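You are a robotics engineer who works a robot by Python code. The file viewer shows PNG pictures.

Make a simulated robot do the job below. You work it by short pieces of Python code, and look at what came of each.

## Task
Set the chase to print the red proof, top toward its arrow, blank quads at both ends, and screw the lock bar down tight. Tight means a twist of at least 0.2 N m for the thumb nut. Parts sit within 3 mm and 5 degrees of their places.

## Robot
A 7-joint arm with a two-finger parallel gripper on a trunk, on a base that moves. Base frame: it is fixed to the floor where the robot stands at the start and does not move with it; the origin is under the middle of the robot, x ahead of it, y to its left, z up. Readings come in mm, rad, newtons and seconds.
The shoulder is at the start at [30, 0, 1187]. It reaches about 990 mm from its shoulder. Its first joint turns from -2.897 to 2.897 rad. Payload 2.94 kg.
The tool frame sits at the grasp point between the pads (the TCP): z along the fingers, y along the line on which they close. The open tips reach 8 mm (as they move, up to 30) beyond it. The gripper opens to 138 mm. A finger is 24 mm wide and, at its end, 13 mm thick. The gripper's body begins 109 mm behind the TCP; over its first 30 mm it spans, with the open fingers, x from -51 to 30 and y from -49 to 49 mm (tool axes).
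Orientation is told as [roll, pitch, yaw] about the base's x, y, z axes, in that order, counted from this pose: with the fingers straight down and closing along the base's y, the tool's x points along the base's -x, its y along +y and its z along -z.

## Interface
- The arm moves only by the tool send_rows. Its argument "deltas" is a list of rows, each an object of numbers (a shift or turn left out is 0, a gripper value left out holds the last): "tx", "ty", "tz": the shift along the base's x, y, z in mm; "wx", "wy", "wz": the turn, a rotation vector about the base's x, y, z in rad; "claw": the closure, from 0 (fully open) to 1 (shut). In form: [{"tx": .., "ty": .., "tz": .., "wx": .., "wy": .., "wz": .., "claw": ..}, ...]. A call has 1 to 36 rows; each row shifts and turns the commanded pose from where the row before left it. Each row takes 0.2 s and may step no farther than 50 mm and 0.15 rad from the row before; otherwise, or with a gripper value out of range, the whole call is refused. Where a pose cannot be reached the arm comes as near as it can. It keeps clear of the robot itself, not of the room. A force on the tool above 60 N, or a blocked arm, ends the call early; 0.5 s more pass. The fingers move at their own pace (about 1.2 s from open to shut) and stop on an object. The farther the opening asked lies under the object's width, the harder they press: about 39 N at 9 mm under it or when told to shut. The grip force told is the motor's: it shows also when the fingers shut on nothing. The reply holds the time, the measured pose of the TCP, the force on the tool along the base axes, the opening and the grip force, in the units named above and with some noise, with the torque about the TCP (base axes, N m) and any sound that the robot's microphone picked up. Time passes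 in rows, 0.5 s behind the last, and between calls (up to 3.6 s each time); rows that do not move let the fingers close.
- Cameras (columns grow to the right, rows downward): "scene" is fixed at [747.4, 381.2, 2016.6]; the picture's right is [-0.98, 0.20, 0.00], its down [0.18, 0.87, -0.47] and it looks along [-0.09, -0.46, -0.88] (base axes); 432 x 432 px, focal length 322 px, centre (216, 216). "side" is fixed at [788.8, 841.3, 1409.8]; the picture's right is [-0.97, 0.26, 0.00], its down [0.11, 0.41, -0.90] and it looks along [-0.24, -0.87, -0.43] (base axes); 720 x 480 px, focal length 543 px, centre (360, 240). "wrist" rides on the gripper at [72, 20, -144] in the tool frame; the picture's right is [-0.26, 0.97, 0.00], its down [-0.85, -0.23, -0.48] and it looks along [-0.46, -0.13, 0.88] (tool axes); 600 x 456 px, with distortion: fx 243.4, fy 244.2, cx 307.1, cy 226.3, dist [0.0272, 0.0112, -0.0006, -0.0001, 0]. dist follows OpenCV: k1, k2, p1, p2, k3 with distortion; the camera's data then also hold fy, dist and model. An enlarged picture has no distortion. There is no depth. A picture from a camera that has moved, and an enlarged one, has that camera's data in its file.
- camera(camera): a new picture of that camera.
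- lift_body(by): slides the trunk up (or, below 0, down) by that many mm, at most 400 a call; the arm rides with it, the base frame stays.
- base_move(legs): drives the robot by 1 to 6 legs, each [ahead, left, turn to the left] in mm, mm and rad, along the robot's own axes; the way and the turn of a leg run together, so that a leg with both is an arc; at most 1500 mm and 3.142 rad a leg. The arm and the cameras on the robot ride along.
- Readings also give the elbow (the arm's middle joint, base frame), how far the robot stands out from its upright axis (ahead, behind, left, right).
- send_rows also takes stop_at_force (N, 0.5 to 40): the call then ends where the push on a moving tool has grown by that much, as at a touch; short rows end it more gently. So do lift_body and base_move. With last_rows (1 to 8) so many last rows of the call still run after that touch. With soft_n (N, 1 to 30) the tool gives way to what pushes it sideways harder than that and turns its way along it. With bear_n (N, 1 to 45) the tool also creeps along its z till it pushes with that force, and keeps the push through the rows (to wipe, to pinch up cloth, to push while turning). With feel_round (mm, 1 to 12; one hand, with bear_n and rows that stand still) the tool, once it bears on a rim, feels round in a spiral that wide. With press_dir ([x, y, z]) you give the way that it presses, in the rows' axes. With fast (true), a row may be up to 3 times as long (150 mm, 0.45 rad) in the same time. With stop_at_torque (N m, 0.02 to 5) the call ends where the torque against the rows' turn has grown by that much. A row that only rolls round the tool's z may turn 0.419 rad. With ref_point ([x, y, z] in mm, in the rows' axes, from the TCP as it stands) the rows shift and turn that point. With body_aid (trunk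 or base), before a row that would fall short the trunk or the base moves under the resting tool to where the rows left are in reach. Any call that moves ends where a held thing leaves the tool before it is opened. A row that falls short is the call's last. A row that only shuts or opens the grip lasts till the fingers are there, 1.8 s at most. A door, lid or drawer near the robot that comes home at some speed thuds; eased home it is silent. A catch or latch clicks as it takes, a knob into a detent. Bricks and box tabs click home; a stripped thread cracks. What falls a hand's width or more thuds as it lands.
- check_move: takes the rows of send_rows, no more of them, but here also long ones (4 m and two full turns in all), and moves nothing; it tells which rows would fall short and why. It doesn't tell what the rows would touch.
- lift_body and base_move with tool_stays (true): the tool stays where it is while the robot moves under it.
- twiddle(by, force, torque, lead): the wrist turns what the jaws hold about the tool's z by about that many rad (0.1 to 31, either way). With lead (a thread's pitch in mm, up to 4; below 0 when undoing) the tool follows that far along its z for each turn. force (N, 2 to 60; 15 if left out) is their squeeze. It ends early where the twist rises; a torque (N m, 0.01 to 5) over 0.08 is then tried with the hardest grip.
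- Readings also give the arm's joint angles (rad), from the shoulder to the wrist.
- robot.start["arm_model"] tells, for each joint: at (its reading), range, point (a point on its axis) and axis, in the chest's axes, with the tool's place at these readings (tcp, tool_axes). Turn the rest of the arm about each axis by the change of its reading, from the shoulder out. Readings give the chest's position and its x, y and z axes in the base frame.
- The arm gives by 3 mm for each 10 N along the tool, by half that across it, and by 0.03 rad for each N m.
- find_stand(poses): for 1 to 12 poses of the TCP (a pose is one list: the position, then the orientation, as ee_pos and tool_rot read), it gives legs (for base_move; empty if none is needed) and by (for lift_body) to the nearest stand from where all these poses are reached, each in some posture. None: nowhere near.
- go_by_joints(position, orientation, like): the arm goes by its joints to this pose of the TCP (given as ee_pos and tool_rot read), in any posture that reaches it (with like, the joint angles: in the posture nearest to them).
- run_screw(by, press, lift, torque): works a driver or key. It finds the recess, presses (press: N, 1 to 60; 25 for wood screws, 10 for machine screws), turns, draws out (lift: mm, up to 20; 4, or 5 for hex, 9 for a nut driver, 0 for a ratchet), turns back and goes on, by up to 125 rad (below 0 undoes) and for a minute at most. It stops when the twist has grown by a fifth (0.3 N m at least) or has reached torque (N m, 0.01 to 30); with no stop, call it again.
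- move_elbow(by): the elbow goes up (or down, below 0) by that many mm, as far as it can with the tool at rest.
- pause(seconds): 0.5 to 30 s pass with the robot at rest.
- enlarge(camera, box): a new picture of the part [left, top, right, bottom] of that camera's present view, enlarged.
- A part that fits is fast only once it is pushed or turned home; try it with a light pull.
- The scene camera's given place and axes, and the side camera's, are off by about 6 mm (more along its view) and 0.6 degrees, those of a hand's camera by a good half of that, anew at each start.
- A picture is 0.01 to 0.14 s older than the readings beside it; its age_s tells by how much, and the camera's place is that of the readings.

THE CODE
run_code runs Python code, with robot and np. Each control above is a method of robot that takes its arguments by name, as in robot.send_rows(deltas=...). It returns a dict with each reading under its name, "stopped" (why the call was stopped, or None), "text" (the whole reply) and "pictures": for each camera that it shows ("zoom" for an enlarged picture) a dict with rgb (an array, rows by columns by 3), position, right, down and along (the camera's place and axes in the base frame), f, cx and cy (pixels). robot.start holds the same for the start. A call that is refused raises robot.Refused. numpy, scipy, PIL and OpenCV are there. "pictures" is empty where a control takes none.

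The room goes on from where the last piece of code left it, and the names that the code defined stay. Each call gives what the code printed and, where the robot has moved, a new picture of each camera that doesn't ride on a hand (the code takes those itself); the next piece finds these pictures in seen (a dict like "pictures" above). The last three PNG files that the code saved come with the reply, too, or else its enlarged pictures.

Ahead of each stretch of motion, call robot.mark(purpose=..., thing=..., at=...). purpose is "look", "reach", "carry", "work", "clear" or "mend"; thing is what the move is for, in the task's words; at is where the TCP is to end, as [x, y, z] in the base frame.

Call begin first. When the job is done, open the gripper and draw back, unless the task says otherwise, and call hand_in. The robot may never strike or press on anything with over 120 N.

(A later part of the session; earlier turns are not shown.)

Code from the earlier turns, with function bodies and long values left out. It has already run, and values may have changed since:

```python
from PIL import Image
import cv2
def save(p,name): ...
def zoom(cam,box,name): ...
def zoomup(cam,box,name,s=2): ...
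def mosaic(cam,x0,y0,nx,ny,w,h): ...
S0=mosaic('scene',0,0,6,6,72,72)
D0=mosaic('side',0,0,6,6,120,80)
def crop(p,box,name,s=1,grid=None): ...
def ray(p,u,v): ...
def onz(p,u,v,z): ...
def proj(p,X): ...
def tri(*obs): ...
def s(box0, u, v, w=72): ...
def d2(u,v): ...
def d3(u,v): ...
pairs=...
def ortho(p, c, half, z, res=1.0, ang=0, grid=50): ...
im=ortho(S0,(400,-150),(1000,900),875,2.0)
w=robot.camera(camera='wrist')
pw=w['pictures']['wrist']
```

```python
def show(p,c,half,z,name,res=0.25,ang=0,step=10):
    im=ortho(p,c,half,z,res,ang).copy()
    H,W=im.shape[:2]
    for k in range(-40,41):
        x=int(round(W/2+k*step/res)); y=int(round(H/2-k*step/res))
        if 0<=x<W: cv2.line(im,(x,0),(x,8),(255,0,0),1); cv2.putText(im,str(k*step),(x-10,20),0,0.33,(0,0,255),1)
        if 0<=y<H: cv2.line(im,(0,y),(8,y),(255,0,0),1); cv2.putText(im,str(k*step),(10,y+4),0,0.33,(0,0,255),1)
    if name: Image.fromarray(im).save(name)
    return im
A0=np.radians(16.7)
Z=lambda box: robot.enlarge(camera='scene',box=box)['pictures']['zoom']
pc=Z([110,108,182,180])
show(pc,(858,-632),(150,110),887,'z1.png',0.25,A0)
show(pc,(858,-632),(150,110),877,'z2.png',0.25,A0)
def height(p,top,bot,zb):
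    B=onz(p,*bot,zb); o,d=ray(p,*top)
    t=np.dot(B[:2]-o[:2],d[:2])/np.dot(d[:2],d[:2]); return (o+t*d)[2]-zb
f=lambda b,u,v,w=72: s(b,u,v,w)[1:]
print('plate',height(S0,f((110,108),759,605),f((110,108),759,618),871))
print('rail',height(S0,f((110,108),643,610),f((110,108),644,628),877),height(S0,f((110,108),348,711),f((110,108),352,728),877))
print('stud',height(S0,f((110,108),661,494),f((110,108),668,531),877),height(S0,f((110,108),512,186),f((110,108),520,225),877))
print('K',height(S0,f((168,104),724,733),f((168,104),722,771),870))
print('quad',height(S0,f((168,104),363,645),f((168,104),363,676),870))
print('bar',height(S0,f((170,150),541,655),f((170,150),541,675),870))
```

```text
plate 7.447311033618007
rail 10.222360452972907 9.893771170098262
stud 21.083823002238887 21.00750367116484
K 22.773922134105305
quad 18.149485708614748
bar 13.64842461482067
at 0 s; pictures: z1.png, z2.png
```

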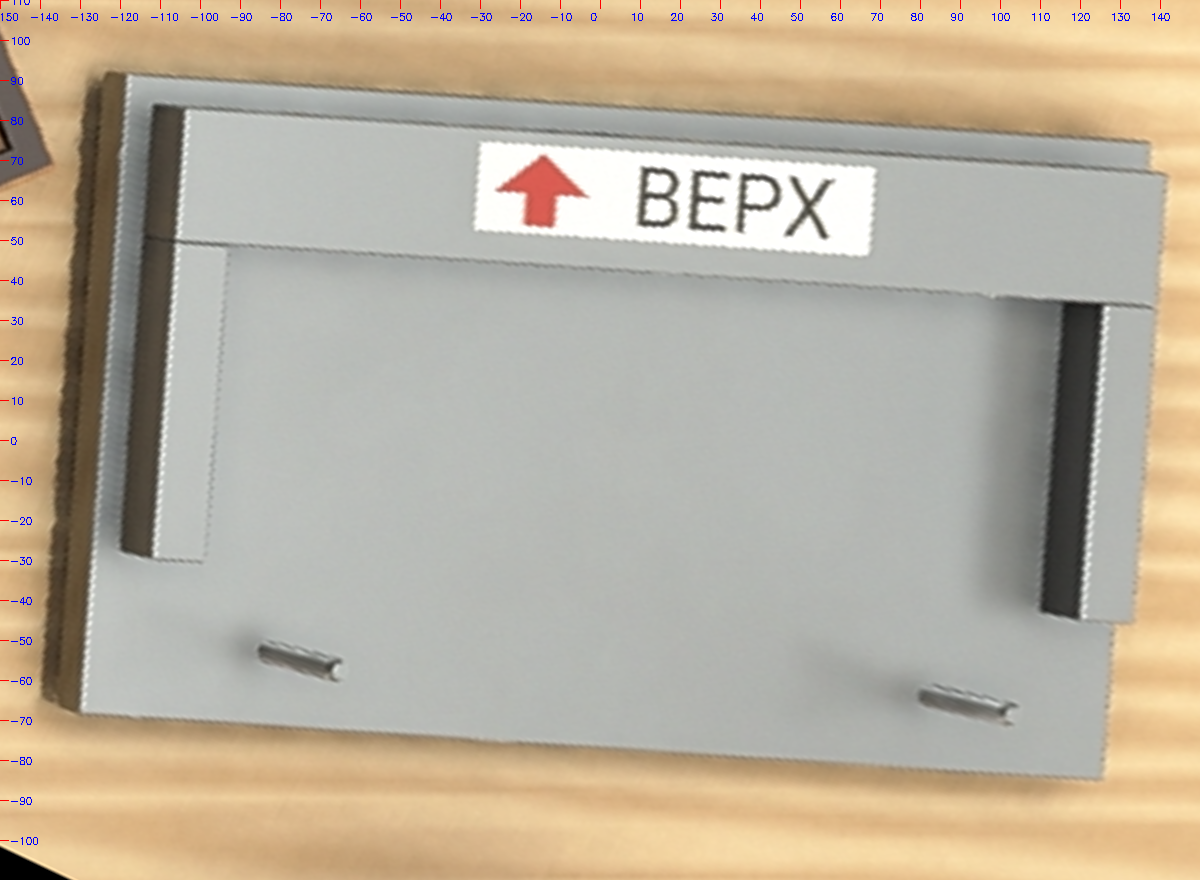

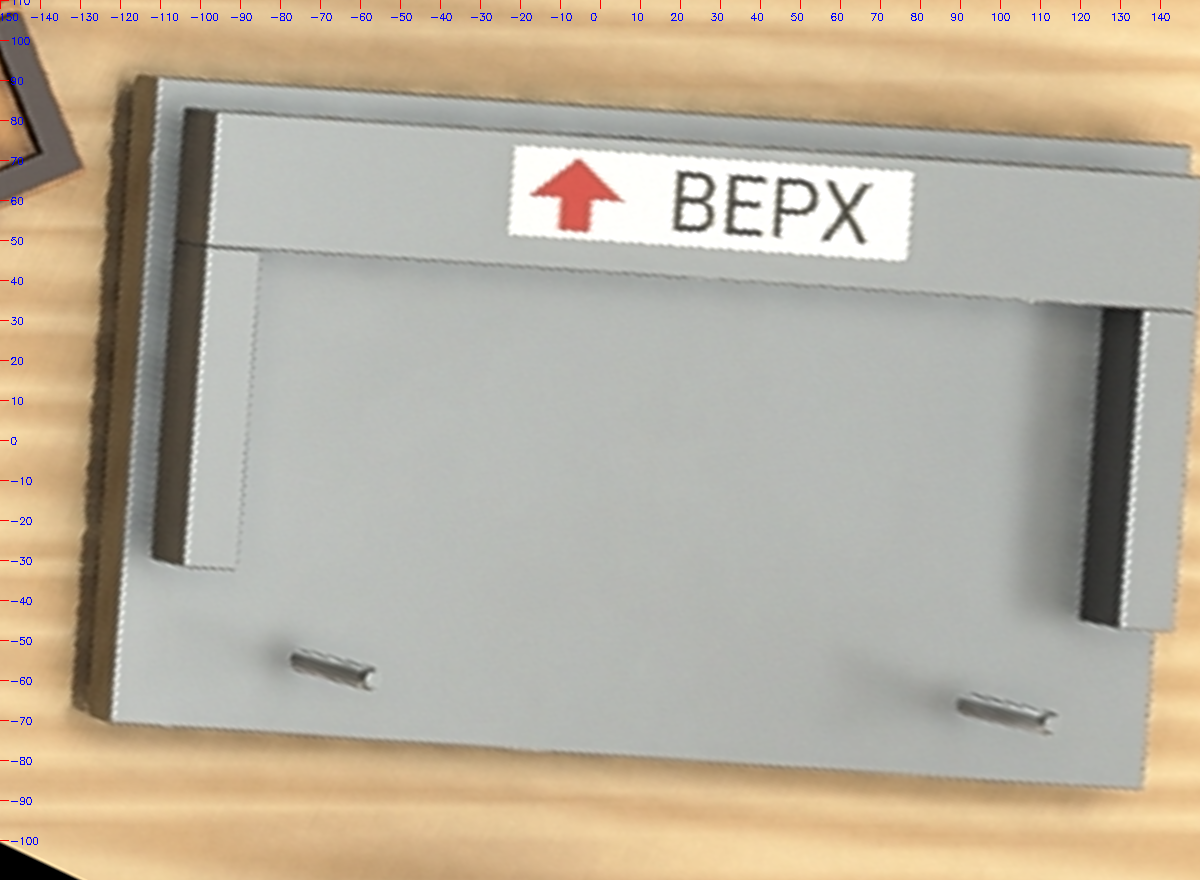

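```python
def rect(name,pts,z):
    P=np.array([onz(*q,z) for q in pts])[:,:2]
    c=P.mean(0); e=[P[(i+1)%4]-P[i] for i in range(4)]
    print(name,'c',c,'sides',np.array([np.linalg.norm(x) for x in e]),'ang',np.degrees([np.arctan2(x[1],x[0]) for x in e]))
    return c
b=(168,104)
rect('I',[s(b,135,122),s(b,251,97),s(b,271,152),s(b,156,178)],890)
rect('A',[s(b,478,530),s(b,524,467),s(b,634,510),s(b,592,574)],890)
rect('K',[s(b,597,709),s(b,622,636),s(b,747,662),s(b,724,735)],890)
rect('Q1',[s(b,313,632),s(b,357,538),s(b,406,550),s(b,363,645)],887)
b=(170,150)
rect('Q2',[s(b,415,272),s(b,546,264),s(b,550,308),s(b,418,317)],887)
rect('bar',[s(b,142,181),s(b,226,145),s(b,541,655),s(b,451,697)],882)
print(onz(*s(b,238,235),882),onz(*s(b,452,585),882))
b=(200,195)
rect('H',[s(b,540,461),s(b,582,340),s(b,686,368),s(b,646,492)],890)
b=(240,285)
rect('G',[s(b,228,205),s(b,336,160),s(b,410,309),s(b,303,357)],890)
print('nut1',onz(*s(b,497,580),890),np.linalg.norm(onz(*s(b,497,532),890)-onz(*s(b,497,630),890)))
b=(190,245)
rect('R2',[s(b,302,118),s(b,346,96),s(b,709,716),s(b,665,741)],890)
b=(285,310)
rect('Rd',[s(b,89,461,90),s(b,553,74,90),s(b,582,112,90),s(b,120,502,90)],890)
print('nut2',onz(*s(b,754,439,90),890))
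b=(110,108)
rect('chase in',[s(b,244,240),s(b,439,176),s(b,629,584),s(b,427,655)],887)
print(onz(*s(b,661,494),898),onz(*s(b,512,186),898),onz(*s(b,668,531),877),onz(*s(b,520,225),877))
# bench edge, counter edge, tall things
m=lambda u,v:(S0,u/0.45,v/0.45)
print('bench',onz(*m(499,242),870),onz(*m(1107,1106),870),onz(*m(263,325),870))
print('counter',onz(*m(712,0),900),onz(*m(1160,410),900), 'floor',onz(*m(684,264),0),onz(*m(938,568),0))
print('card',tri(m(745,596),(D0,(360+(258-120)*180/480)*6,(190+22*180/480)*6)),tri(m(897,799),(D0,(360+(591-120)*180/480)*6,(190+177*180/480)*6)))
print('star',tri(m(438,471),d3(374,-2)),'tree',tri(m(546,562),d3(716,154)))
print('sheet',tri(m(583,858),d3(790,408)))
```

```text
I c [ 665.31 -767.48] sides [47.58 31.13 46.9  31.65] ang [-174.85   95.52    5.76  -83.25]
A c [ 565.97 -549.24] sides [34.67 46.14 34.16 47.24] ang [-130.72  141.88   51.08  -37.55]
K c [ 539.88 -465.57] sides [34.48 47.09 34.16 47.28] ang [-117.02  153.88   63.28  -25.73]
Q1 c [ 643.52 -533.34] sides [46.53 19.26 46.77 19.48] ang [-120.27  151.34   60.01  -29.37]
Q2 c [ 611.97 -411.5 ] sides [46.92 19.15 46.99 19.53] ang [172.81  82.83  -6.73 -97.38]
bar c [ 672.11 -375.06] sides [ 34.05 244.32  34.48 244.18] ang [-162.89  106.74   16.87  -73.36]
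[ 693.13 -456.3   882.  ] [ 644.97 -296.31  882.  ]
H c [ 506.41 -121.03] sides [46.23 34.89 46.88 35.2 ] ang [-121.14  151.54   59.28  -29.54]
G c [527.31 174.63] sides [34.76 46.09 34.26 46.71] ang [-169.53  101.43   11.49  -77.96]
nut1 [502.92 269.5  890.  ] 25.85396920018882
R2 c [624.26  55.2 ] sides [ 15.52 217.28  14.81 217.45] ang [-163.42  107.1    17.19  -72.71]
Rd c [381.66 313.29] sides [218.27  15.13 217.13  15.35] ang [-156.34  109.59   23.73  -66.09]
nut2 [263.54 387.89 890.  ]
chase in c [ 863.25 -644.17] sides [ 79.59 220.3   78.   220.1 ] ang [-166.75  102.72   13.11  -76.87]
[ 783.45 -575.88  898.  ] [ 820.93 -738.66  898.  ] [ 783.78 -575.8   877.  ] [ 821.45 -738.62  877.  ]
bench [ 636.88 -965.06  870.  ] [177.88 558.39 870.  ] [1080.45 -839.43  870.  ]
counter [   45.43 -1611.19   900.  ] [-355.54 -327.92  900.  ] floor [  -24.11 -1764.39    -0.  ] [-398.44 -528.46    0.  ]
card (array([ 444.87,  -68.47, 1041.25]), [2.8, 2.8]) (array([ 350.84,  213.22, 1042.99]), [3.17, 3.17])
star (array([ 794.57, -309.26, 1078.47]), [7.38, 7.38]) tree (array([ 680.47, -159.24, 1054.84]), [5.47, 5.47])
sheet (array([ 709.87,  220.5 , 1125.84]), [5.03, 5.03])
at 0 s; pictures: none, as the robot has not moved
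```

```python
from scipy.spatial.transform import Rotation as Rot
from scipy.interpolate import PchipInterpolator
R0=np.diag([-1.,1,-1])
def Rof(rpy): return Rot.from_euler('xyz',rpy)
w=robot.camera(camera='wrist'); print(w.keys()); print(w['text'])
for i in range(3):
    w=robot.camera(camera='wrist'); print(w.get('ee_pos'),w.get('tool_rot'),list(w['pictures']['wrist']['position']),list(w['pictures']['wrist']['along']))
for P,y in [((527,175,910),11.7),((892,-637,917),-76.9)]:
    print(robot.find_stand(poses=[list(P)+[0,0,np.radians(y)]])['text'])
a=zoomup('side',[500,0,620,90],'z1.png',1)
b=zoomup('scene',[360,40,432,112],'z2.png',2)
```

```text
dict_keys(['stopped', 'text', 'taken', 'pictures'])
taken
None None [np.float64(-133.4), np.float64(-413.0), np.float64(1348.0)] [np.float64(0.4593), np.float64(-0.125), np.float64(-0.8794)]
None None [np.float64(-133.4), np.float64(-413.0), np.float64(1348.0)] [np.float64(0.4593), np.float64(-0.125), np.float64(-0.8794)]
None None [np.float64(-133.4), np.float64(-413.0), np.float64(1348.0)] [np.float64(0.4593), np.float64(-0.125), np.float64(-0.8794)]
legs: []
by: 0.0
legs: [[300.0, -525.0, 0.0]]
by: 0.0
at 0 s; pictures: scene, side, z1.png, z2.png
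```

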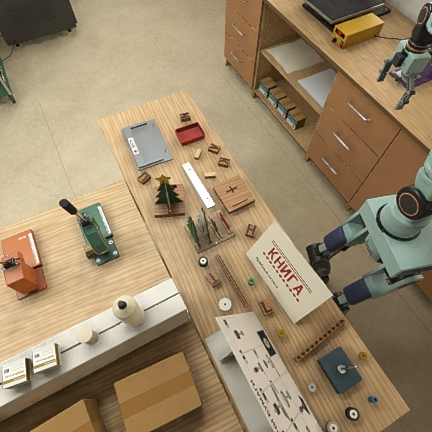

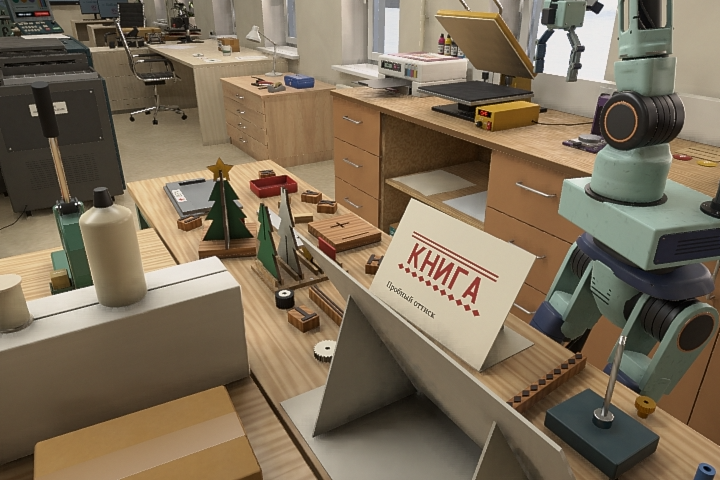

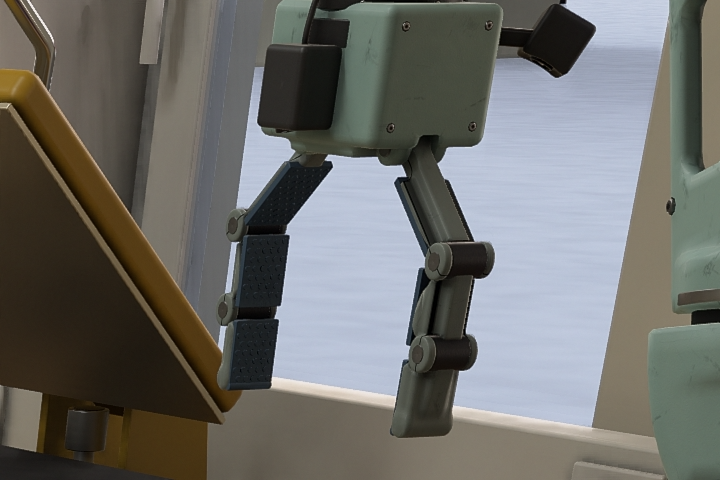

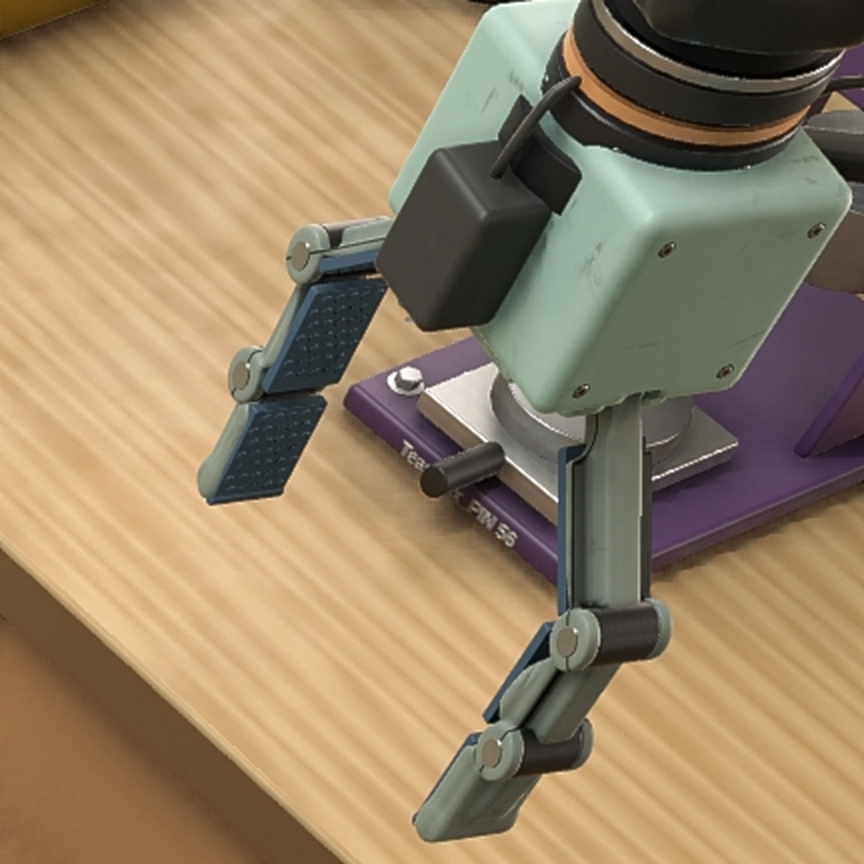

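```python
ST={'pos':np.array(robot.start['ee_pos'],float),'rot':Rof(robot.start['tool_rot']),'claw':0.0,'r':robot.start}
def brief(r):
    ST['r']=r
    print('t',r['time'],'pos',r['ee_pos'],'rot',np.degrees(r['tool_rot']),'F',r['wrist_force'],'M',r['moment'],'w',r['width'],'g',r['gripper_force'],'stop',r['stopped'])
    print('   q',np.array(r['joint angles']),'base',r['robot x, y, heading'],'chest',r['chest position'],'cmd',ST['pos'])
    ex=[l for l in r['text'].split('\n') if l.split(':')[0] not in ('time','ee_pos','tool_rot','wrist_force','moment','width','gripper_force','joint angles','elbow','trunk travel left (down, up)','robot x, y, heading','stands out','chest position','chest axes')]
    if ex: print('   ',ex)
def cyaw(): return np.degrees(ST['rot'].as_euler('xyz')[2])
def sync(r=None):
    r=r or ST['r']; ST['pos']=np.array(r['ee_pos'],float); ST['rot']=Rof(r['tool_rot'])
def plan(wps,v=42.,wv=0.13,yaw0=None,ease=True,nmin=2):
    # wps: list of (x,y,z,yaw_deg,claw); yaw is unwrapped relative to yaw0
    y0=cyaw() if yaw0 is None else yaw0+((cyaw()-yaw0+180)%360-180)
    W=np.array([list(ST['pos'])+[y0,ST['claw']]]+[list(w) for w in wps],float)
    d=np.maximum(np.linalg.norm(np.diff(W[:,:3],axis=0),axis=1)/v,np.abs(np.radians(np.diff(W[:,3])))/wv)+1e-3
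    t=np.r_[0,np.cumsum(d)]
    F=PchipInterpolator(t,W,axis=0)
    tt=np.linspace(0,t[-1],2000); Q=F(tt)
    ds=np.maximum(np.linalg.norm(np.diff(Q[:,:3],axis=0),axis=1)/v,np.abs(np.radians(np.diff(Q[:,3])))/wv)+1e-9
    sc=np.r_[0,np.cumsum(ds)]; L=sc[-1]
    n=nmin
    while True:
        k=np.arange(n); wt=np.minimum(1,np.minimum((k+1)/2.5,(n-k)/3.0)) if ease else np.ones(n)
        if wt.sum()>=L: break
        n+=1
    ss=np.cumsum(wt)/wt.sum()*L
    P=F(np.interp(ss,sc,tt)); P[-1]=W[-1]
    e0=ST['rot'].as_euler('xyz')
    rows=[];pp=ST['pos'].copy();pr=ST['rot']
    for q,sf in zip(P,ss/L):
        R=Rof([e0[0]*(1-sf)+TILT[0]*sf,e0[1]*(1-sf)+TILT[1]*sf,np.radians(q[3])]); dw=(R*pr.inv()).as_rotvec(); dp=q[:3]-pp
        rows.append(dict(tx=float(dp[0]),ty=float(dp[1]),tz=float(dp[2]),wx=float(dw[0]),wy=float(dw[1]),wz=float(dw[2]),claw=float(np.clip(q[4],0,1))))
        pp=q[:3].copy();pr=R
    return rows,pp,pr,float(P[-1,4])
TILT=[0.,0.]
def go(wps,v=42.,wv=0.13,yaw0=None,hold=0,check=False,ease=True,nmin=2,**kw):
    rows,pp,pr,cl=plan(wps,v,wv,yaw0,ease,nmin)
    rows+= [dict(claw=cl)]*hold
    if check:
        print(len(rows),robot.check_move(deltas=rows)['text']); return
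    r=robot.send_rows(deltas=rows,**kw)
    ST.update(pos=pp,rot=pr,claw=cl)
    if r['stopped']: sync(r)
    brief(r); return r
path=[(230,-400,1190,2,0.1),(450,-170,1160,6,0.3),(527,120,1115,11.7,0.48),(530,175,1070,11.7,0.48)]
go(path,check=True)
robot.mark(purpose='reach',thing='sort Г',at=[527,175,912])
r=go(path,hold=1)
print(r['pictures'].keys())
VIEWS={}
def wpic(key=None,name=None,s=1.5):
    p=dict(robot.camera(camera='wrist')['pictures']['wrist']); p['ee']=np.array(ST['r']['ee_pos']); p['rpy']=np.array(ST['r']['tool_rot'])
    if key: VIEWS[key]=p
    if name:
        im=Image.fromarray(np.asarray(p['rgb']).astype(np.uint8)); im.resize((int(im.width*s),int(im.height*s)),Image.LANCZOS).save(name)
    return p
p=wpic('g1','z1.png')
```

```text
26 every row is in reach
t 5.9 pos [529.8, 179.7, 1069.0] rot [-0.06  0.11 11.69] F [1.6, -0.6, 0.5] M [-0.01, -0.02, -0.03] w 72.1 g 0.1 stop None
   q [-0.14  0.54  0.29  1.56 -0.17  1.07  0.26] base [2.1, 1.8, 0.003] chest [1.0, -0.3, 1187.0] cmd [ 530.  175. 1070.]
    ["joints allow a turn about the tool's z of: [3.665, -3.84]"]
dict_keys([])
at 6 s; pictures: scene, side, z1.png
```

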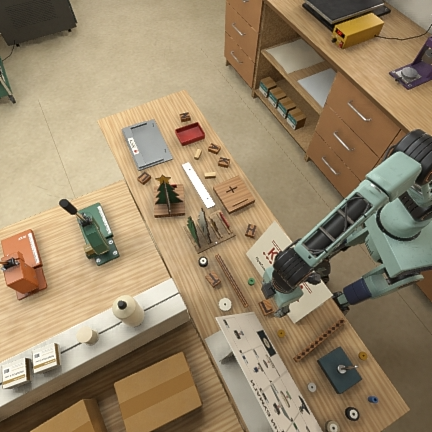

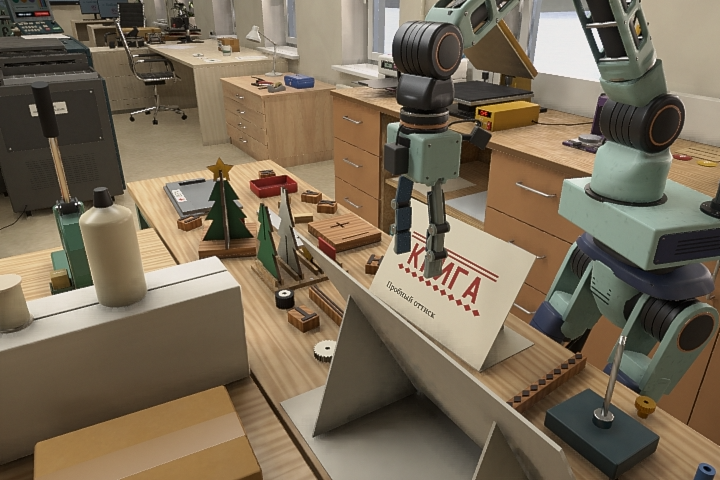

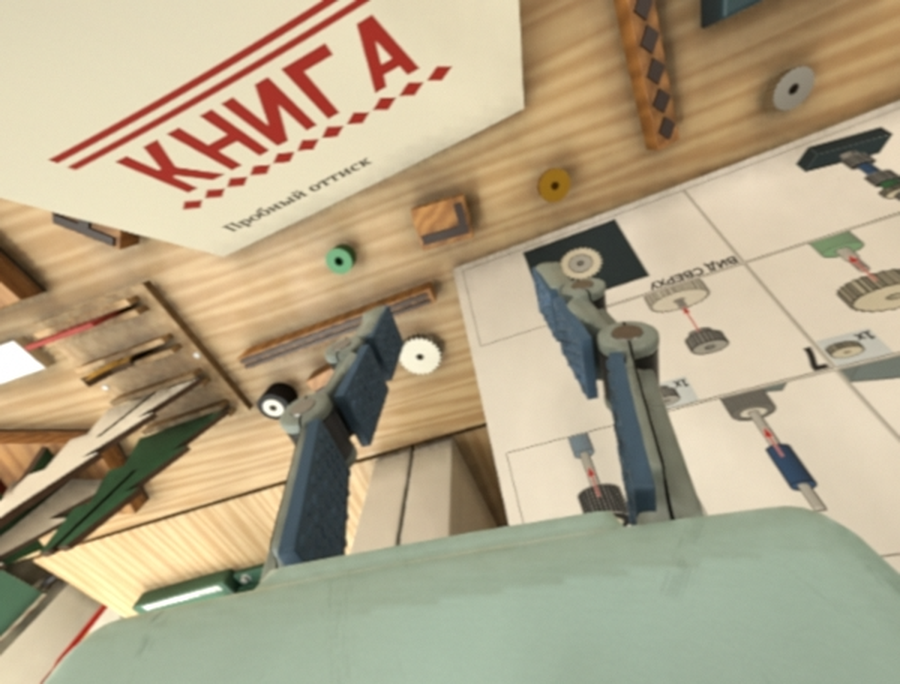

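```python
def camR(p): 
    M=np.array([p['right'],p['down'],p['along']]).T
    U,_,Vt=np.linalg.svd(M); return U@Vt
# hand-eye as told by the readings
Rt0=Rof(robot.start['tool_rot']).as_matrix()@R0
print(Rt0.T@(pw['position']-np.array(robot.start['ee_pos'])), (Rt0.T@camR(pw)).T.round(4).tolist())
Rt1=Rof(p['rpy']).as_matrix()@R0
print(Rt1.T@(p['position']-p['ee']), (Rt1.T@camR(p)).T.round(4).tolist())
def wz(key,box,name=None,s=1.5):
    p=dict(robot.enlarge(camera='wrist',box=box)['pictures']['zoom']); p['rgb']=np.asarray(p['rgb']).astype(np.uint8)
    if key: VIEWS[key]=p
    if name:
        im=Image.fromarray(p['rgb']); im.resize((int(im.width*s),int(im.height*s)),Image.LANCZOS).save(name)
    return p
q=wz('g1z',[205,95,405,247],'z1.png',2); print({k:v for k,v in q.items() if k!='rgb'},q['rgb'].shape)
VIEWS['g1side']=zoomup('side',[350,165,530,285],'z2.png',2)
VIEWS['g1scene']=zoomup('scene',[245,250,317,322],'z3.png',2)
```

```text
[  72.62   20.83 -144.5 ] [[-0.26, 0.9656, 0.0008], [-0.8493, -0.2283, -0.476], [-0.4595, -0.1245, 0.8794]]
[  74.41   19.17 -144.57] [[-0.2626, 0.9649, 0.0009], [-0.8503, -0.231, -0.4728], [-0.456, -0.125, 0.8812]]
{'position': array([ 453.3,  183.6, 1213.7]), 'right': array([ 0.06,  1.  , -0.  ]), 'down': array([ 0.88, -0.05,  0.47]), 'along': array([ 0.47, -0.03, -0.88]), 'f': 733.7, 'cx': 306.1, 'cy': 390.8, 'age_s': 0.1} (453, 600, 3)
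at 6 s; pictures: z1.png, z2.png, z3.png
```

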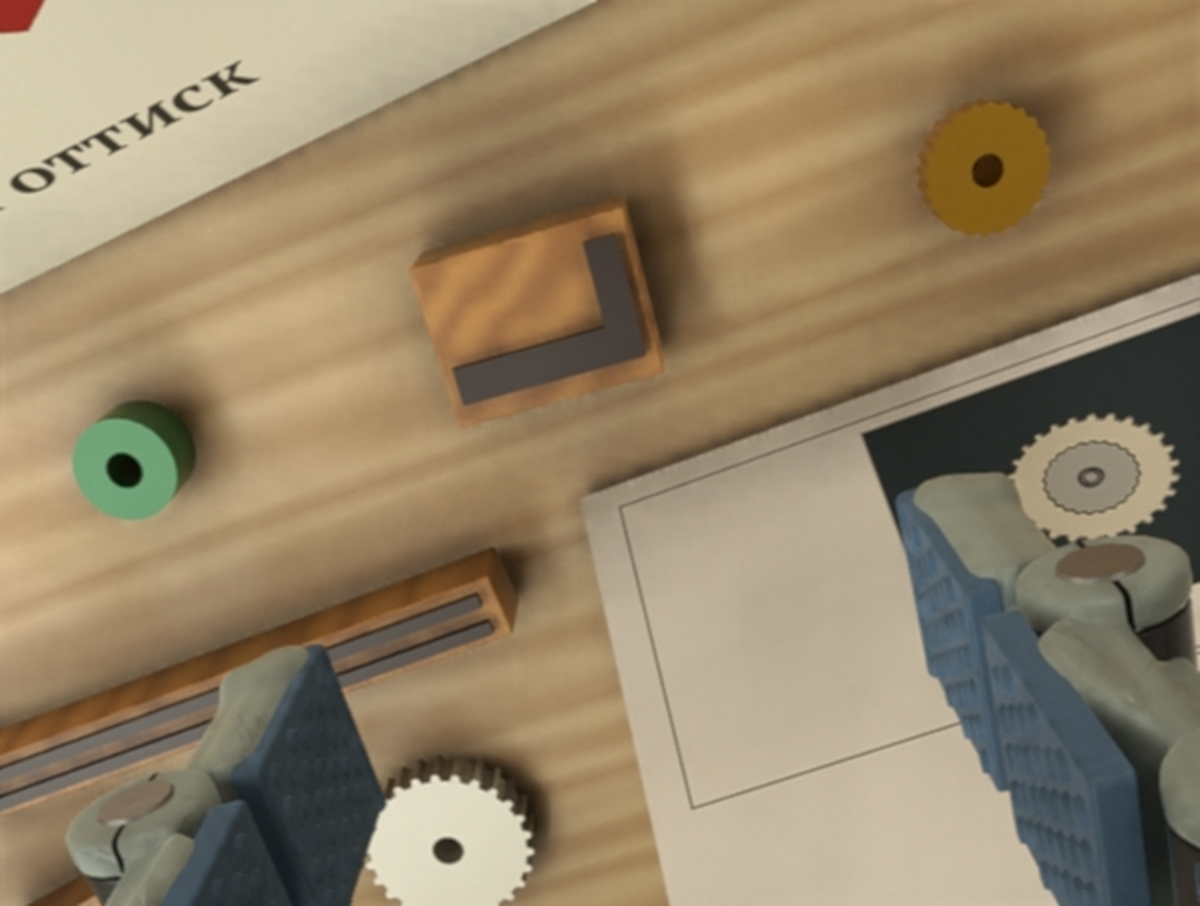

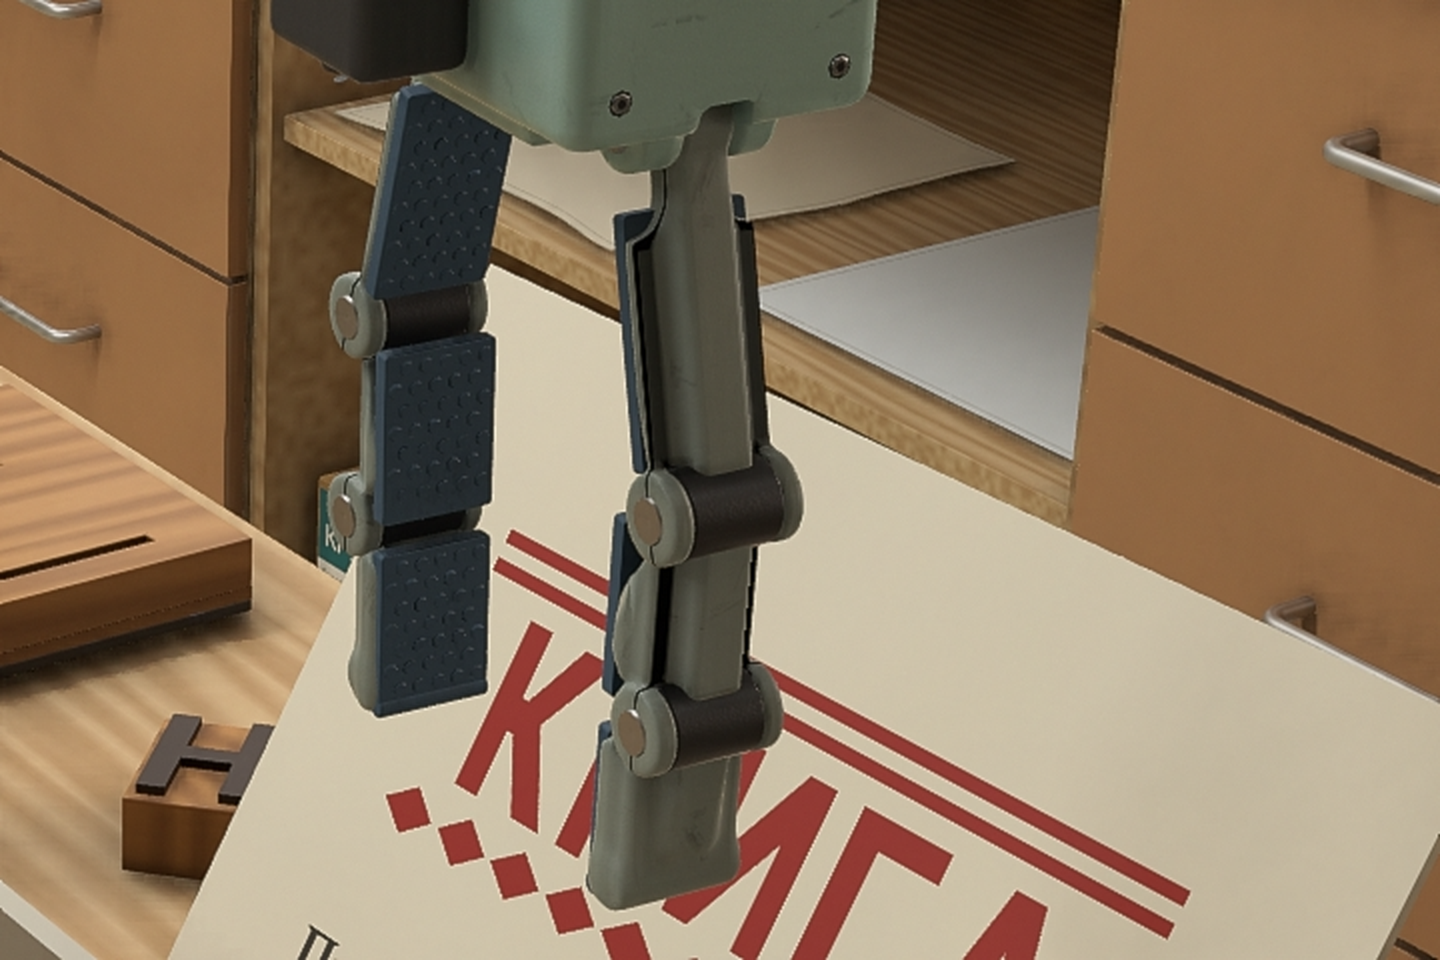

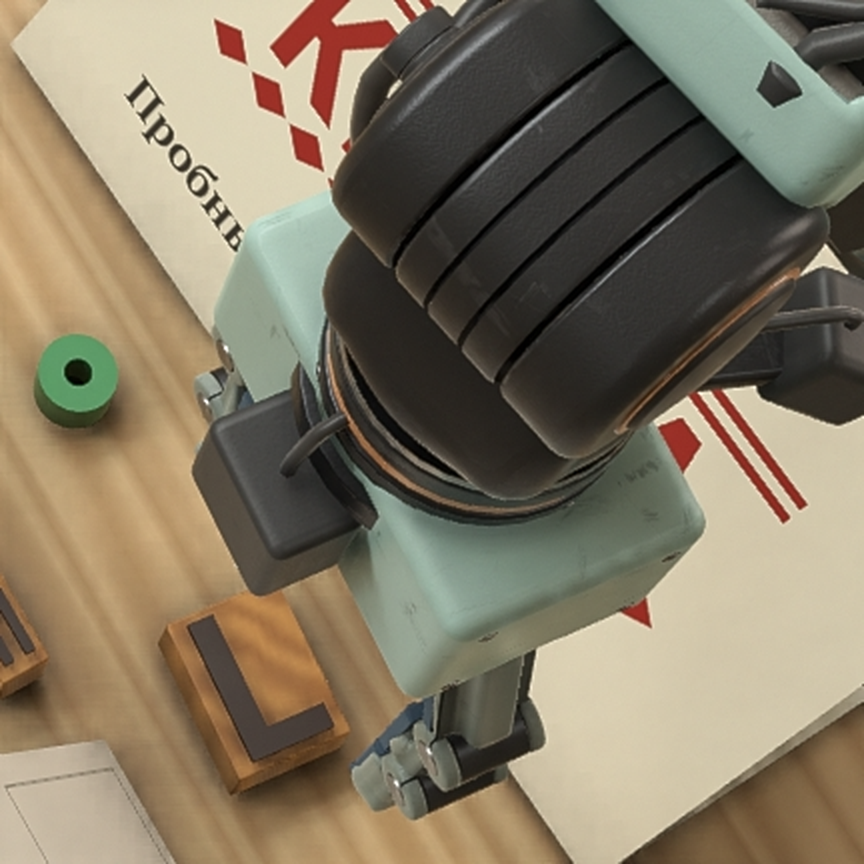

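```python
az=np.radians(15.15); el=np.arcsin(0.475)
RTC=np.array([[-np.sin(az),np.cos(az),0],[-np.cos(el)*np.cos(az),-np.cos(el)*np.sin(az),-np.sin(el)],[-np.sin(el)*np.cos(az),-np.sin(el)*np.sin(az),np.cos(el)]]).T
PTC=np.array([72.3,19.6,-144.2])
def toolpose(p):
    R=camR(p)@RTC.T; return np.array(p['position'])-R@PTC,R
def rpyd(R): return np.degrees(Rot.from_matrix(R@R0).as_euler('xyz'))
for pp in (pw,VIEWS['g1']):
    T,R=toolpose(pp); print(T,rpyd(R),pp['right'].tolist(),pp['along'].tolist())
q=VIEWS['g1z']; g=lambda u,v:(q,u/2,v/2)
for z in (890,900):
    rect('G',[g(411,268),g(627,205),g(664,371),g(462,426)],z)
    print('nut',onz(*g(987,170),z))
b=(240,285)
print(tri(g(987,170),s(b,497,580)),tri(g(124,469),s((190,245),738,432)),tri(g(448,851),s((190,245),422,712)))
T,R=toolpose(q)
def toolray(p,u,v):
    T,R=toolpose(p); o,d=ray(p,u,v); return R.T@(o-T),R.T@d
for uv,x in [((325,648),12),((385,800),-12),((897,495),12),((928,672),-12)]:
    o,d=toolray(*g(*uv)); print(o+d*(x-o[0])/d[0], o+d*(27-o[2])/d[2])
sd=VIEWS['g1side']
for uv,y in [((383,716),-36),((487,692),-36)]:
    o,d=ray(sd,uv[0]/2,uv[1]/2); o=R.T@(o-T); d=R.T@d; print(o+d*(y-o[1])/d[1])
```

```text
[ -60.96 -432.74 1203.89] [-0.06 -0.05  0.02] [0.261, 0.9653, -0.0008] [0.4593, -0.125, -0.8794]
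[ 527.45  178.64 1069.19] [-0.07  0.26 11.61] [0.0617, 0.9981, -0.0024] [0.4703, -0.0312, -0.882]
G c [513.08 163.75] sides [47.14 34.82 46.13 34.65] ang [ 101.78   10.11  -78.41 -168.24]
nut [489.04 257.37 890.  ]
G c [511.23 164.36] sides [45.68 33.74 44.71 33.58] ang [ 101.78   10.11  -78.41 -168.24]
nut [487.94 255.09 900.  ]
(array([493.86, 265.98, 850.25]), [0.61, 0.61]) (array([549.05,  62.4 , 857.91]), [6.11, 6.11]) (array([663.59, 127.21, 854.45]), [4.34, 4.34])
[ 12.   -33.78  24.53] [ 11.12 -34.57  27.  ]
[-12.   -34.77  27.71] [-11.65 -34.55  27.  ]
[12.   38.59 26.67] [11.89 38.63 27.  ]
[-12.    38.42  26.82] [-12.09  38.44  27.  ]
[ -7.33 -36.    30.87]
[ 15.78 -36.    31.04]
at 6 s; pictures: none, as the robot has not moved
```

```python
def csync(rot=False):
    p=robot.camera(camera='wrist')['pictures']['wrist']; T,R=toolpose(p)
    ST['pos']=T.copy()
    if rot: ST['rot']=Rot.from_matrix(R@R0)
    print('  cam-tcp',T,rpyd(R)); return T,R
csync()
robot.mark(purpose='reach',thing='sort Г',at=[513,162,910])
r=go([(513.5,162,990,11.5,0.52),(513.5,162,945,11.5,0.53)],hold=1)
csync()
p=wpic('g2','z2.png')
q=wz('g2z',[205,110,405,262],'z1.png',2)
q2=wz('g2w',[100,40,500,344],'z3.png',2)
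```

```text
cam-tcp [ 527.45  178.64 1069.19] [-0.07  0.26 11.61]
t 7.3 pos [516.3, 160.1, 946.1] rot [-0.29 -0.11 11.63] F [0.5, 0.2, 0.0] M [-0.03, 0.0, 0.0] w 64.8 g 0.0 stop None
   q [-0.14  0.67  0.23  1.73 -0.22  0.76  0.28] base [2.1, 1.8, 0.003] chest [0.9, -0.4, 1187.0] cmd [513.5 162.  945. ]
    ["joints allow a turn about the tool's z of: [3.665, -3.84]"]
  cam-tcp [516.26 159.33 946.44] [-0.37 -0.17 11.62]
at 7 s; pictures: scene, side, z2.png, z1.png, z3.png
```

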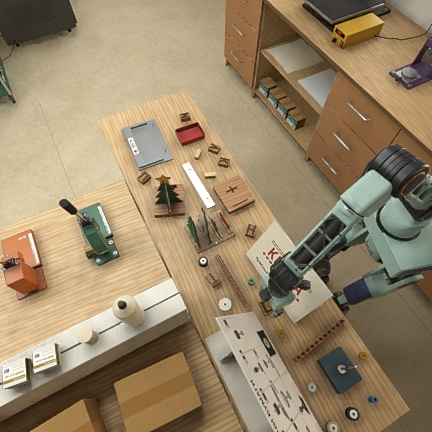

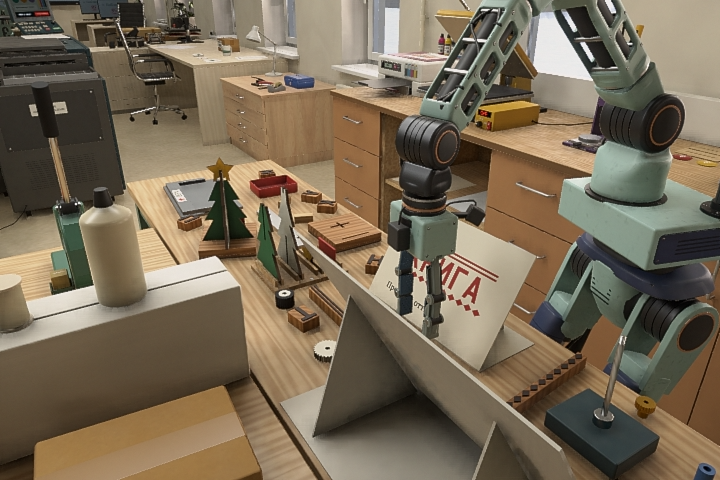

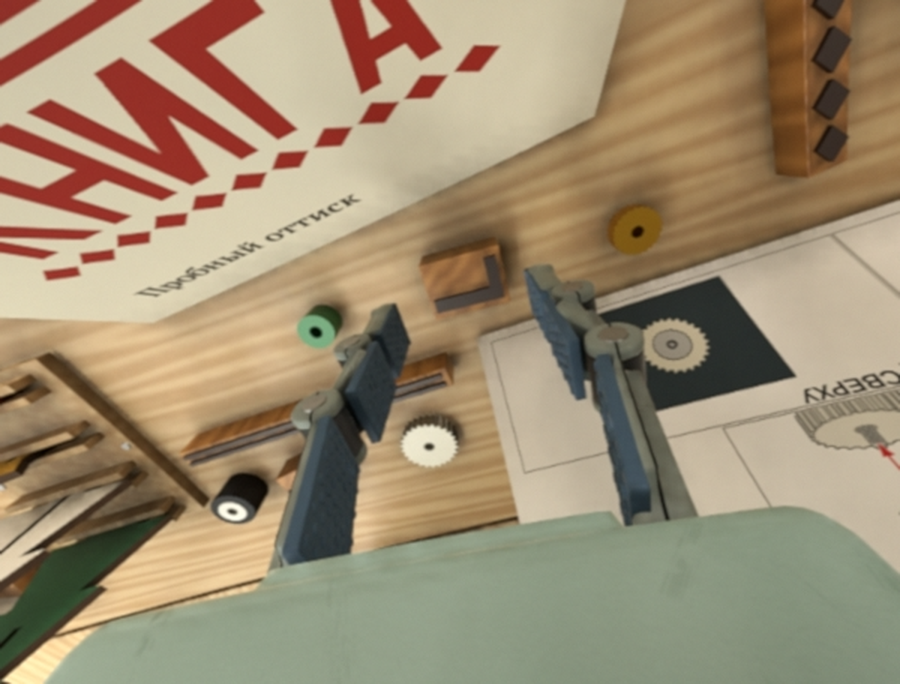

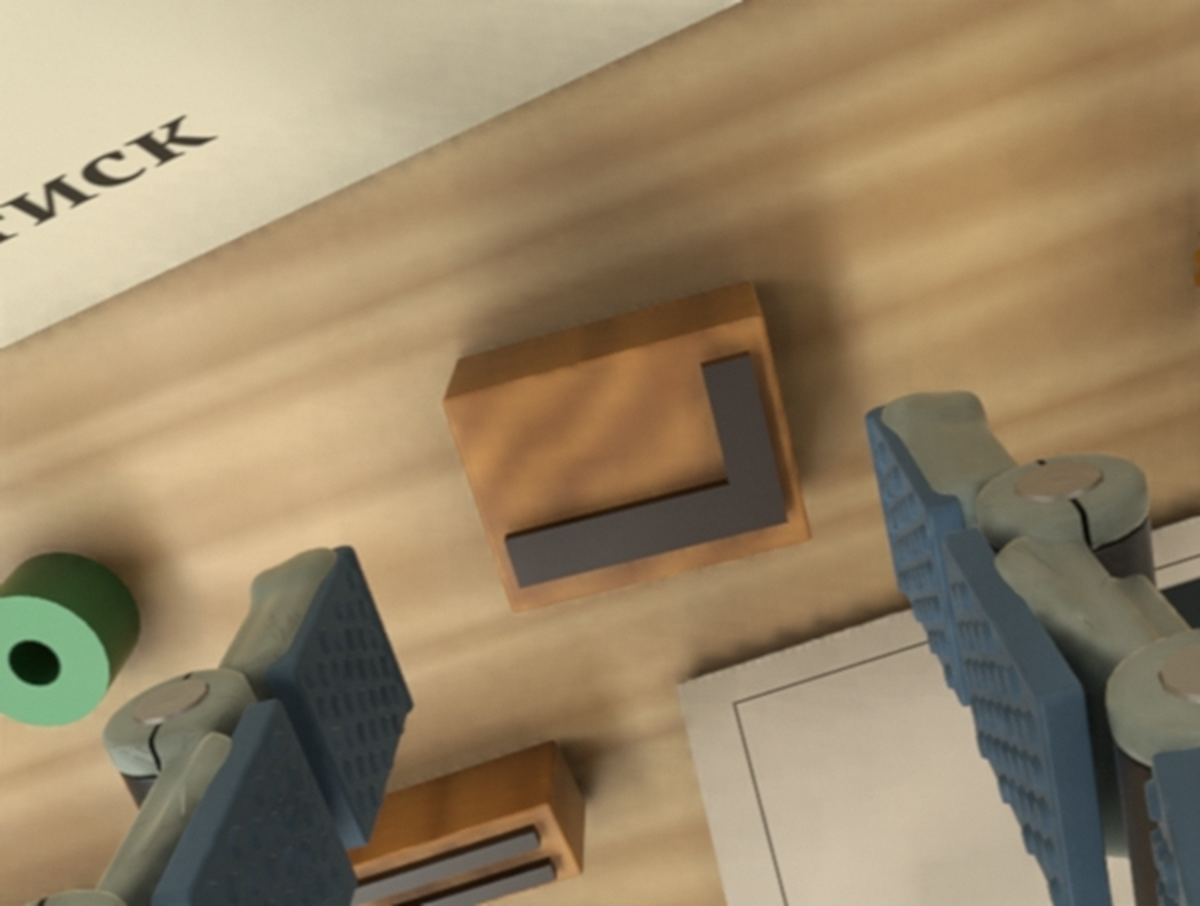

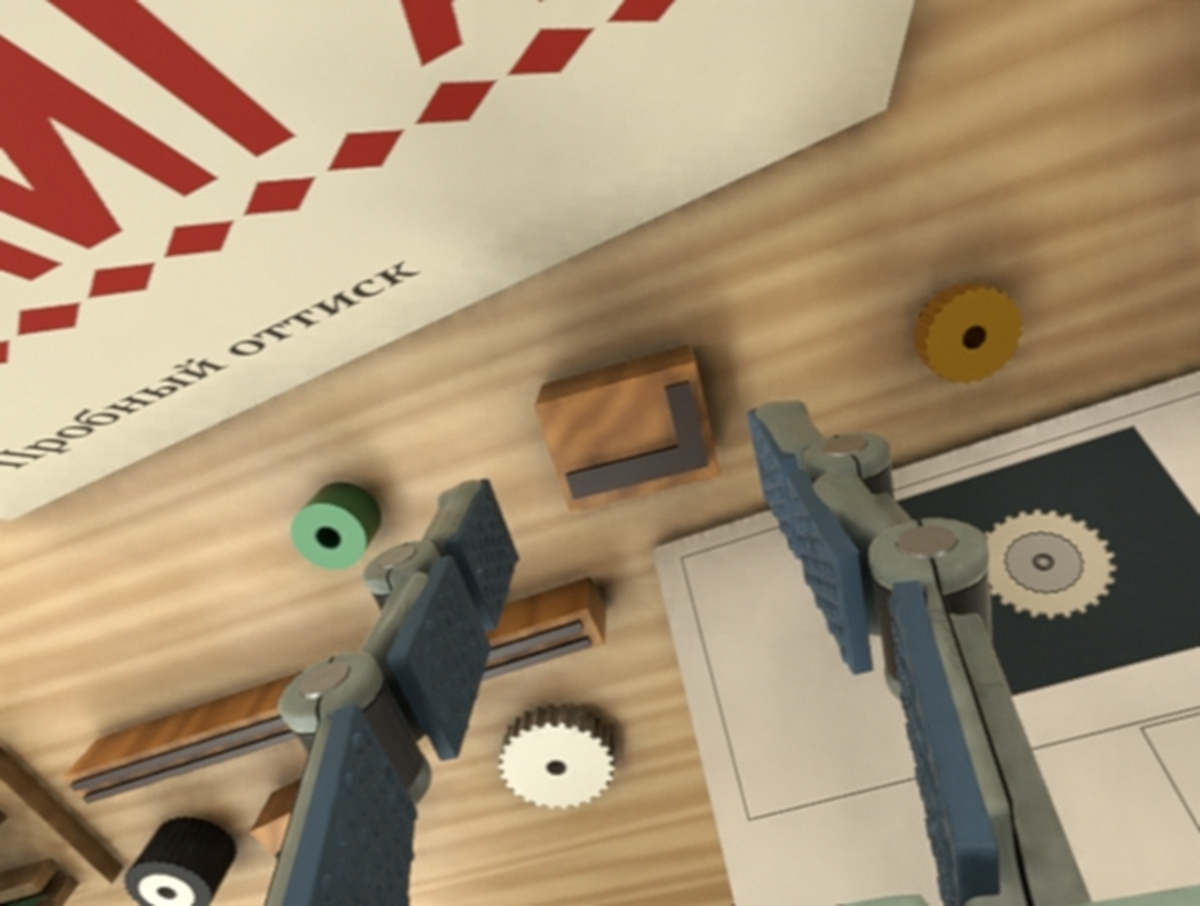

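```python
def V(k,sc=2): 
    p=VIEWS[k]; return lambda u,v:(p,u/sc,v/sc)
g1=V('g1z');g2=V('g2z');g3=V('g2w')
for n,a,b in [('nut',g1(987,170),g3(974,336)),('green',g1(124,469),g3(329,537)),('gear',g1(448,851),g3(556,767)),
  ('G relief1',g1(454,369),g2(506,539)),('G relief2',g1(647,355),g2(786,521)),('G relief3',g1(619,235),g2(750,355)),('G c1',g1(411,268),g2(444,401)),('G c3',g1(664,371),g2(811,539)),('G c4',g1(462,426),g2(514,612)),
  ('G b1',g1(419,257),g2(459,359)),('G b2',g1(626,197),g2(752,281)),('rule b',g1(496,547),g2(554,741)),('rule t',g1(512,632),g2(580,878)),('sheet',g1(693,808),g3(749,819)),('sheet gear',g1(1091,477),g3(1043,562))]:
    print(n,*tri(a,b))
for z in (890,894,898):
    rect('G',[g2(444,401),g2(760,315),g2(811,539),g2(514,612)],z)
def hgt(top,bot,zt):
    Tp=onz(*top,zt); o,d=ray(*bot); t=np.dot(Tp[:2]-o[:2],d[:2])/np.dot(d[:2],d[:2]); return zt-(o+t*d)[2]
print(hgt(g2(444,401),g2(459,359),892),hgt(g2(760,315),g2(752,281),892),hgt(g2(549,803),g2(554,741),892))
for uv,x in [((353,547),12),((413,707),-12),((866,412),12),((899,587),-12)]:
    o,d=toolray(*g2(*uv)); print(o+d*(x-o[0])/d[0], o+d*(28-o[2])/d[2])
# automatic matches on the two full views
def matches(p1,p2,up=2):
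    sift=cv2.SIFT_create(contrastThreshold=0.02)
    out=[]
    for p in (p1,p2):
        gI=cv2.cvtColor(np.asarray(p['rgb']).astype(np.uint8),cv2.COLOR_RGB2GRAY)
        out.append(sift.detectAndCompute(gI,None))
    ms=cv2.BFMatcher().knnMatch(out[0][1],out[1][1],k=2)
    return np.array([[*out[0][0][a.queryIdx].pt,*out[1][0][a.trainIdx].pt] for a,b in ms if a.distance<0.75*b.distance])+0.25
M=matches(VIEWS['g1'],VIEWS['g2'])
for m_ in M:
    if np.hypot(m_[0]-m_[2],m_[1]-m_[3])>12:
        X,e=tri((VIEWS['g1'],m_[0],m_[1]),(VIEWS['g2'],m_[2],m_[3]))
        if e[0]<2 and X[2]<910: print(X,e)
```

```text
nut [490.61 258.11 884.24] [1.09, 1.09]
green [540.62  66.83 887.28] [0.28, 0.28]
gear [651.44 126.07 876.56] [0.49, 0.49]
G relief1 [521.35 144.03 894.63] [0.61, 0.61]
G relief2 [522.23 185.1  890.49] [1.12, 1.12]
G relief3 [497.69 180.44 888.98] [1.23, 1.23]
G c1 [499.85 137.78 896.83] [0.58, 0.58]
G c3 [526.31 188.83 888.22] [0.93, 0.93]
G c4 [534.44 143.89 891.56] [0.74, 0.74]
G b1 [501.5  136.58 870.47] [0.09, 0.09]
G b2 [492.96 182.46 865.8 ] [1.1, 1.1]
rule b [570.22 146.19 869.28] [0.81, 0.81]
rule t [583.79 150.29 891.52] [0.77, 0.77]
sheet [601.87 189.83 948.93] [0.71, 0.71]
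sheet gear [550.7  278.74 905.88] [1.12, 1.12]
G c [513.94 161.94] sides [45.51 34.19 45.77 33.98] ang [ 101.95   11.91  -78.31 -168.53]
G c [512.48 161.99] sides [44.6  33.5  44.85 33.3 ] ang [ 101.95   11.91  -78.31 -168.53]
G c [511.02 162.05] sides [43.69 32.82 43.94 32.62] ang [ 101.95   11.91  -78.31 -168.53]
21.015114241255333 19.095630866481883 19.642876504375636
[ 12.   -30.44  26.19] [ 11.36 -30.97  28.  ]
[-12.   -30.76  26.72] [-12.63 -31.13  28.  ]
[12.   35.01 27.32] [11.76 35.07 28.  ]
[-12.    34.91  27.51] [-12.24  34.95  28.  ]
[ 580.93 -136.65  887.94] [0.65, 0.65]
[ 574.5  -135.85  880.66] [0.77, 0.77]
[ 574.5  -135.85  880.66] [0.77, 0.77]
[ 563.33 -133.25  873.04] [0.78, 0.78]
[ 563.33 -133.25  873.04] [0.78, 0.78]
[ 594.44 -128.89  873.78] [0.21, 0.21]
[ 553.48 -105.71  870.14] [0.15, 0.15]
[ 585.92 -116.13  869.29] [0.86, 0.86]
[ 631.22 -118.33  878.63] [0.86, 0.86]
[ 625.57 -108.32  874.93] [0.19, 0.19]
[590.2  -94.14 867.79] [0.84, 0.84]
[ 658.42 -107.6   882.92] [0.36, 0.36]
[588.35 -85.9  866.77] [0.39, 0.39]
[680.8  -97.44 874.77] [0.17, 0.17]
[703.7  -97.13 881.78] [1.15, 1.15]
[504.09 -11.69 903.26] [0.55, 0.55]
[709.86 -93.66 891.86] [0.53, 0.53]
[703.77 -96.86 881.79] [0.9, 0.9]
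[632.24 -74.38 868.38] [1.07, 1.07]
[691.02 -90.28 875.07] [0.69, 0.69]
[572.3  -41.   880.67] [1.02, 1.02]
[572.3  -41.   880.67] [1.02, 1.02]
[597.68 -51.73 861.87] [1.23, 1.23]
[507.61  -2.78 894.38] [0.62, 0.62]
[630.75 -47.91 876.19] [0.2, 0.2]
[667.38 -52.02 879.41] [1.39, 1.39]
[691.51 -43.12 892.96] [0.08, 0.08]
[698.34 -39.66 891.13] [0.05, 0.05]
[698.34 -39.66 891.13] [0.05, 0.05]
[489.21  38.69 900.32] [0.76, 0.76]
[485.64  42.03 904.93] [0.62, 0.62]
[486.6   45.55 903.52] [0.41, 0.41]
[533.68  25.76 879.7 ] [0.58, 0.58]
[488.94  48.83 898.59] [0.39, 0.39]
[478.76  64.83 904.63] [0.35, 0.35]
[545.21  44.62 871.74] [0.26, 0.26]
[474.5   80.52 902.58] [0.42, 0.42]
[541.03  66.76 887.3 ] [0.09, 0.09]
[541.03  66.76 887.3 ] [0.09, 0.09]
[469.46 101.15 908.57] [0.01, 0.01]
[465.69 111.45 906.3 ] [0.01, 0.01]
[487.88 116.22 870.34] [0.34, 0.34]
[404.58 134.58 889.41] [0.62, 0.62]
[407.54 151.01 901.06] [0.57, 0.57]
[490.89 138.25 885.37] [0.48, 0.48]
[504.24 151.12 899.87] [1.86, 1.86]
[516.79 159.35 887.8 ] [0.92, 0.92]
[639.65 147.47 869.61] [1.09, 1.09]
[499.05 163.06 888.37] [0.55, 0.55]
[506.65 164.63 887.7 ] [0.17, 0.17]
[506.65 164.63 887.7 ] [0.17, 0.17]
[634.29 154.33 866.77] [1.52, 1.52]
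[604.6  161.03 865.94] [0.77, 0.77]
[510.38 170.41 887.47] [0.91, 0.91]
[510.38 170.41 887.47] [0.91, 0.91]
[570.3  166.77 868.2 ] [0.57, 0.57]
[593.56 169.38 867.7 ] [0.06, 0.06]
[501.7  176.73 885.88] [0.77, 0.77]
[495.5  180.02 886.57] [0.71, 0.71]
[482.63 179.98 864.46] [1.87, 1.87]
[663.85 180.28 865.69] [0.62, 0.62]
[555.17 185.95 872.9 ] [0.04, 0.04]
[730.77 190.4  865.67] [1.63, 1.63]
[460.56 208.05 853.83] [1.96, 1.96]
[438.91 230.2  858.09] [1.31, 1.31]
[433.19 229.6  872.02] [1.83, 1.83]
[455.66 242.54 862.21] [0.9, 0.9]
[425.35 243.51 886.98] [0.03, 0.03]
[489.27 264.57 860.22] [1.97, 1.97]
[417.1  299.   857.91] [0.96, 0.96]
[529.42 313.57 876.64] [0.3, 0.3]
[509.73 321.85 863.95] [1.86, 1.86]
[452.78 319.44 865.19] [0.8, 0.8]
[527.88 329.52 888.66] [0.72, 0.72]
[419.84 320.58 877.03] [1.22, 1.22]
[463.3  380.4  859.58] [0.95, 0.95]
at 7 s; pictures: none, as the robot has not moved
```

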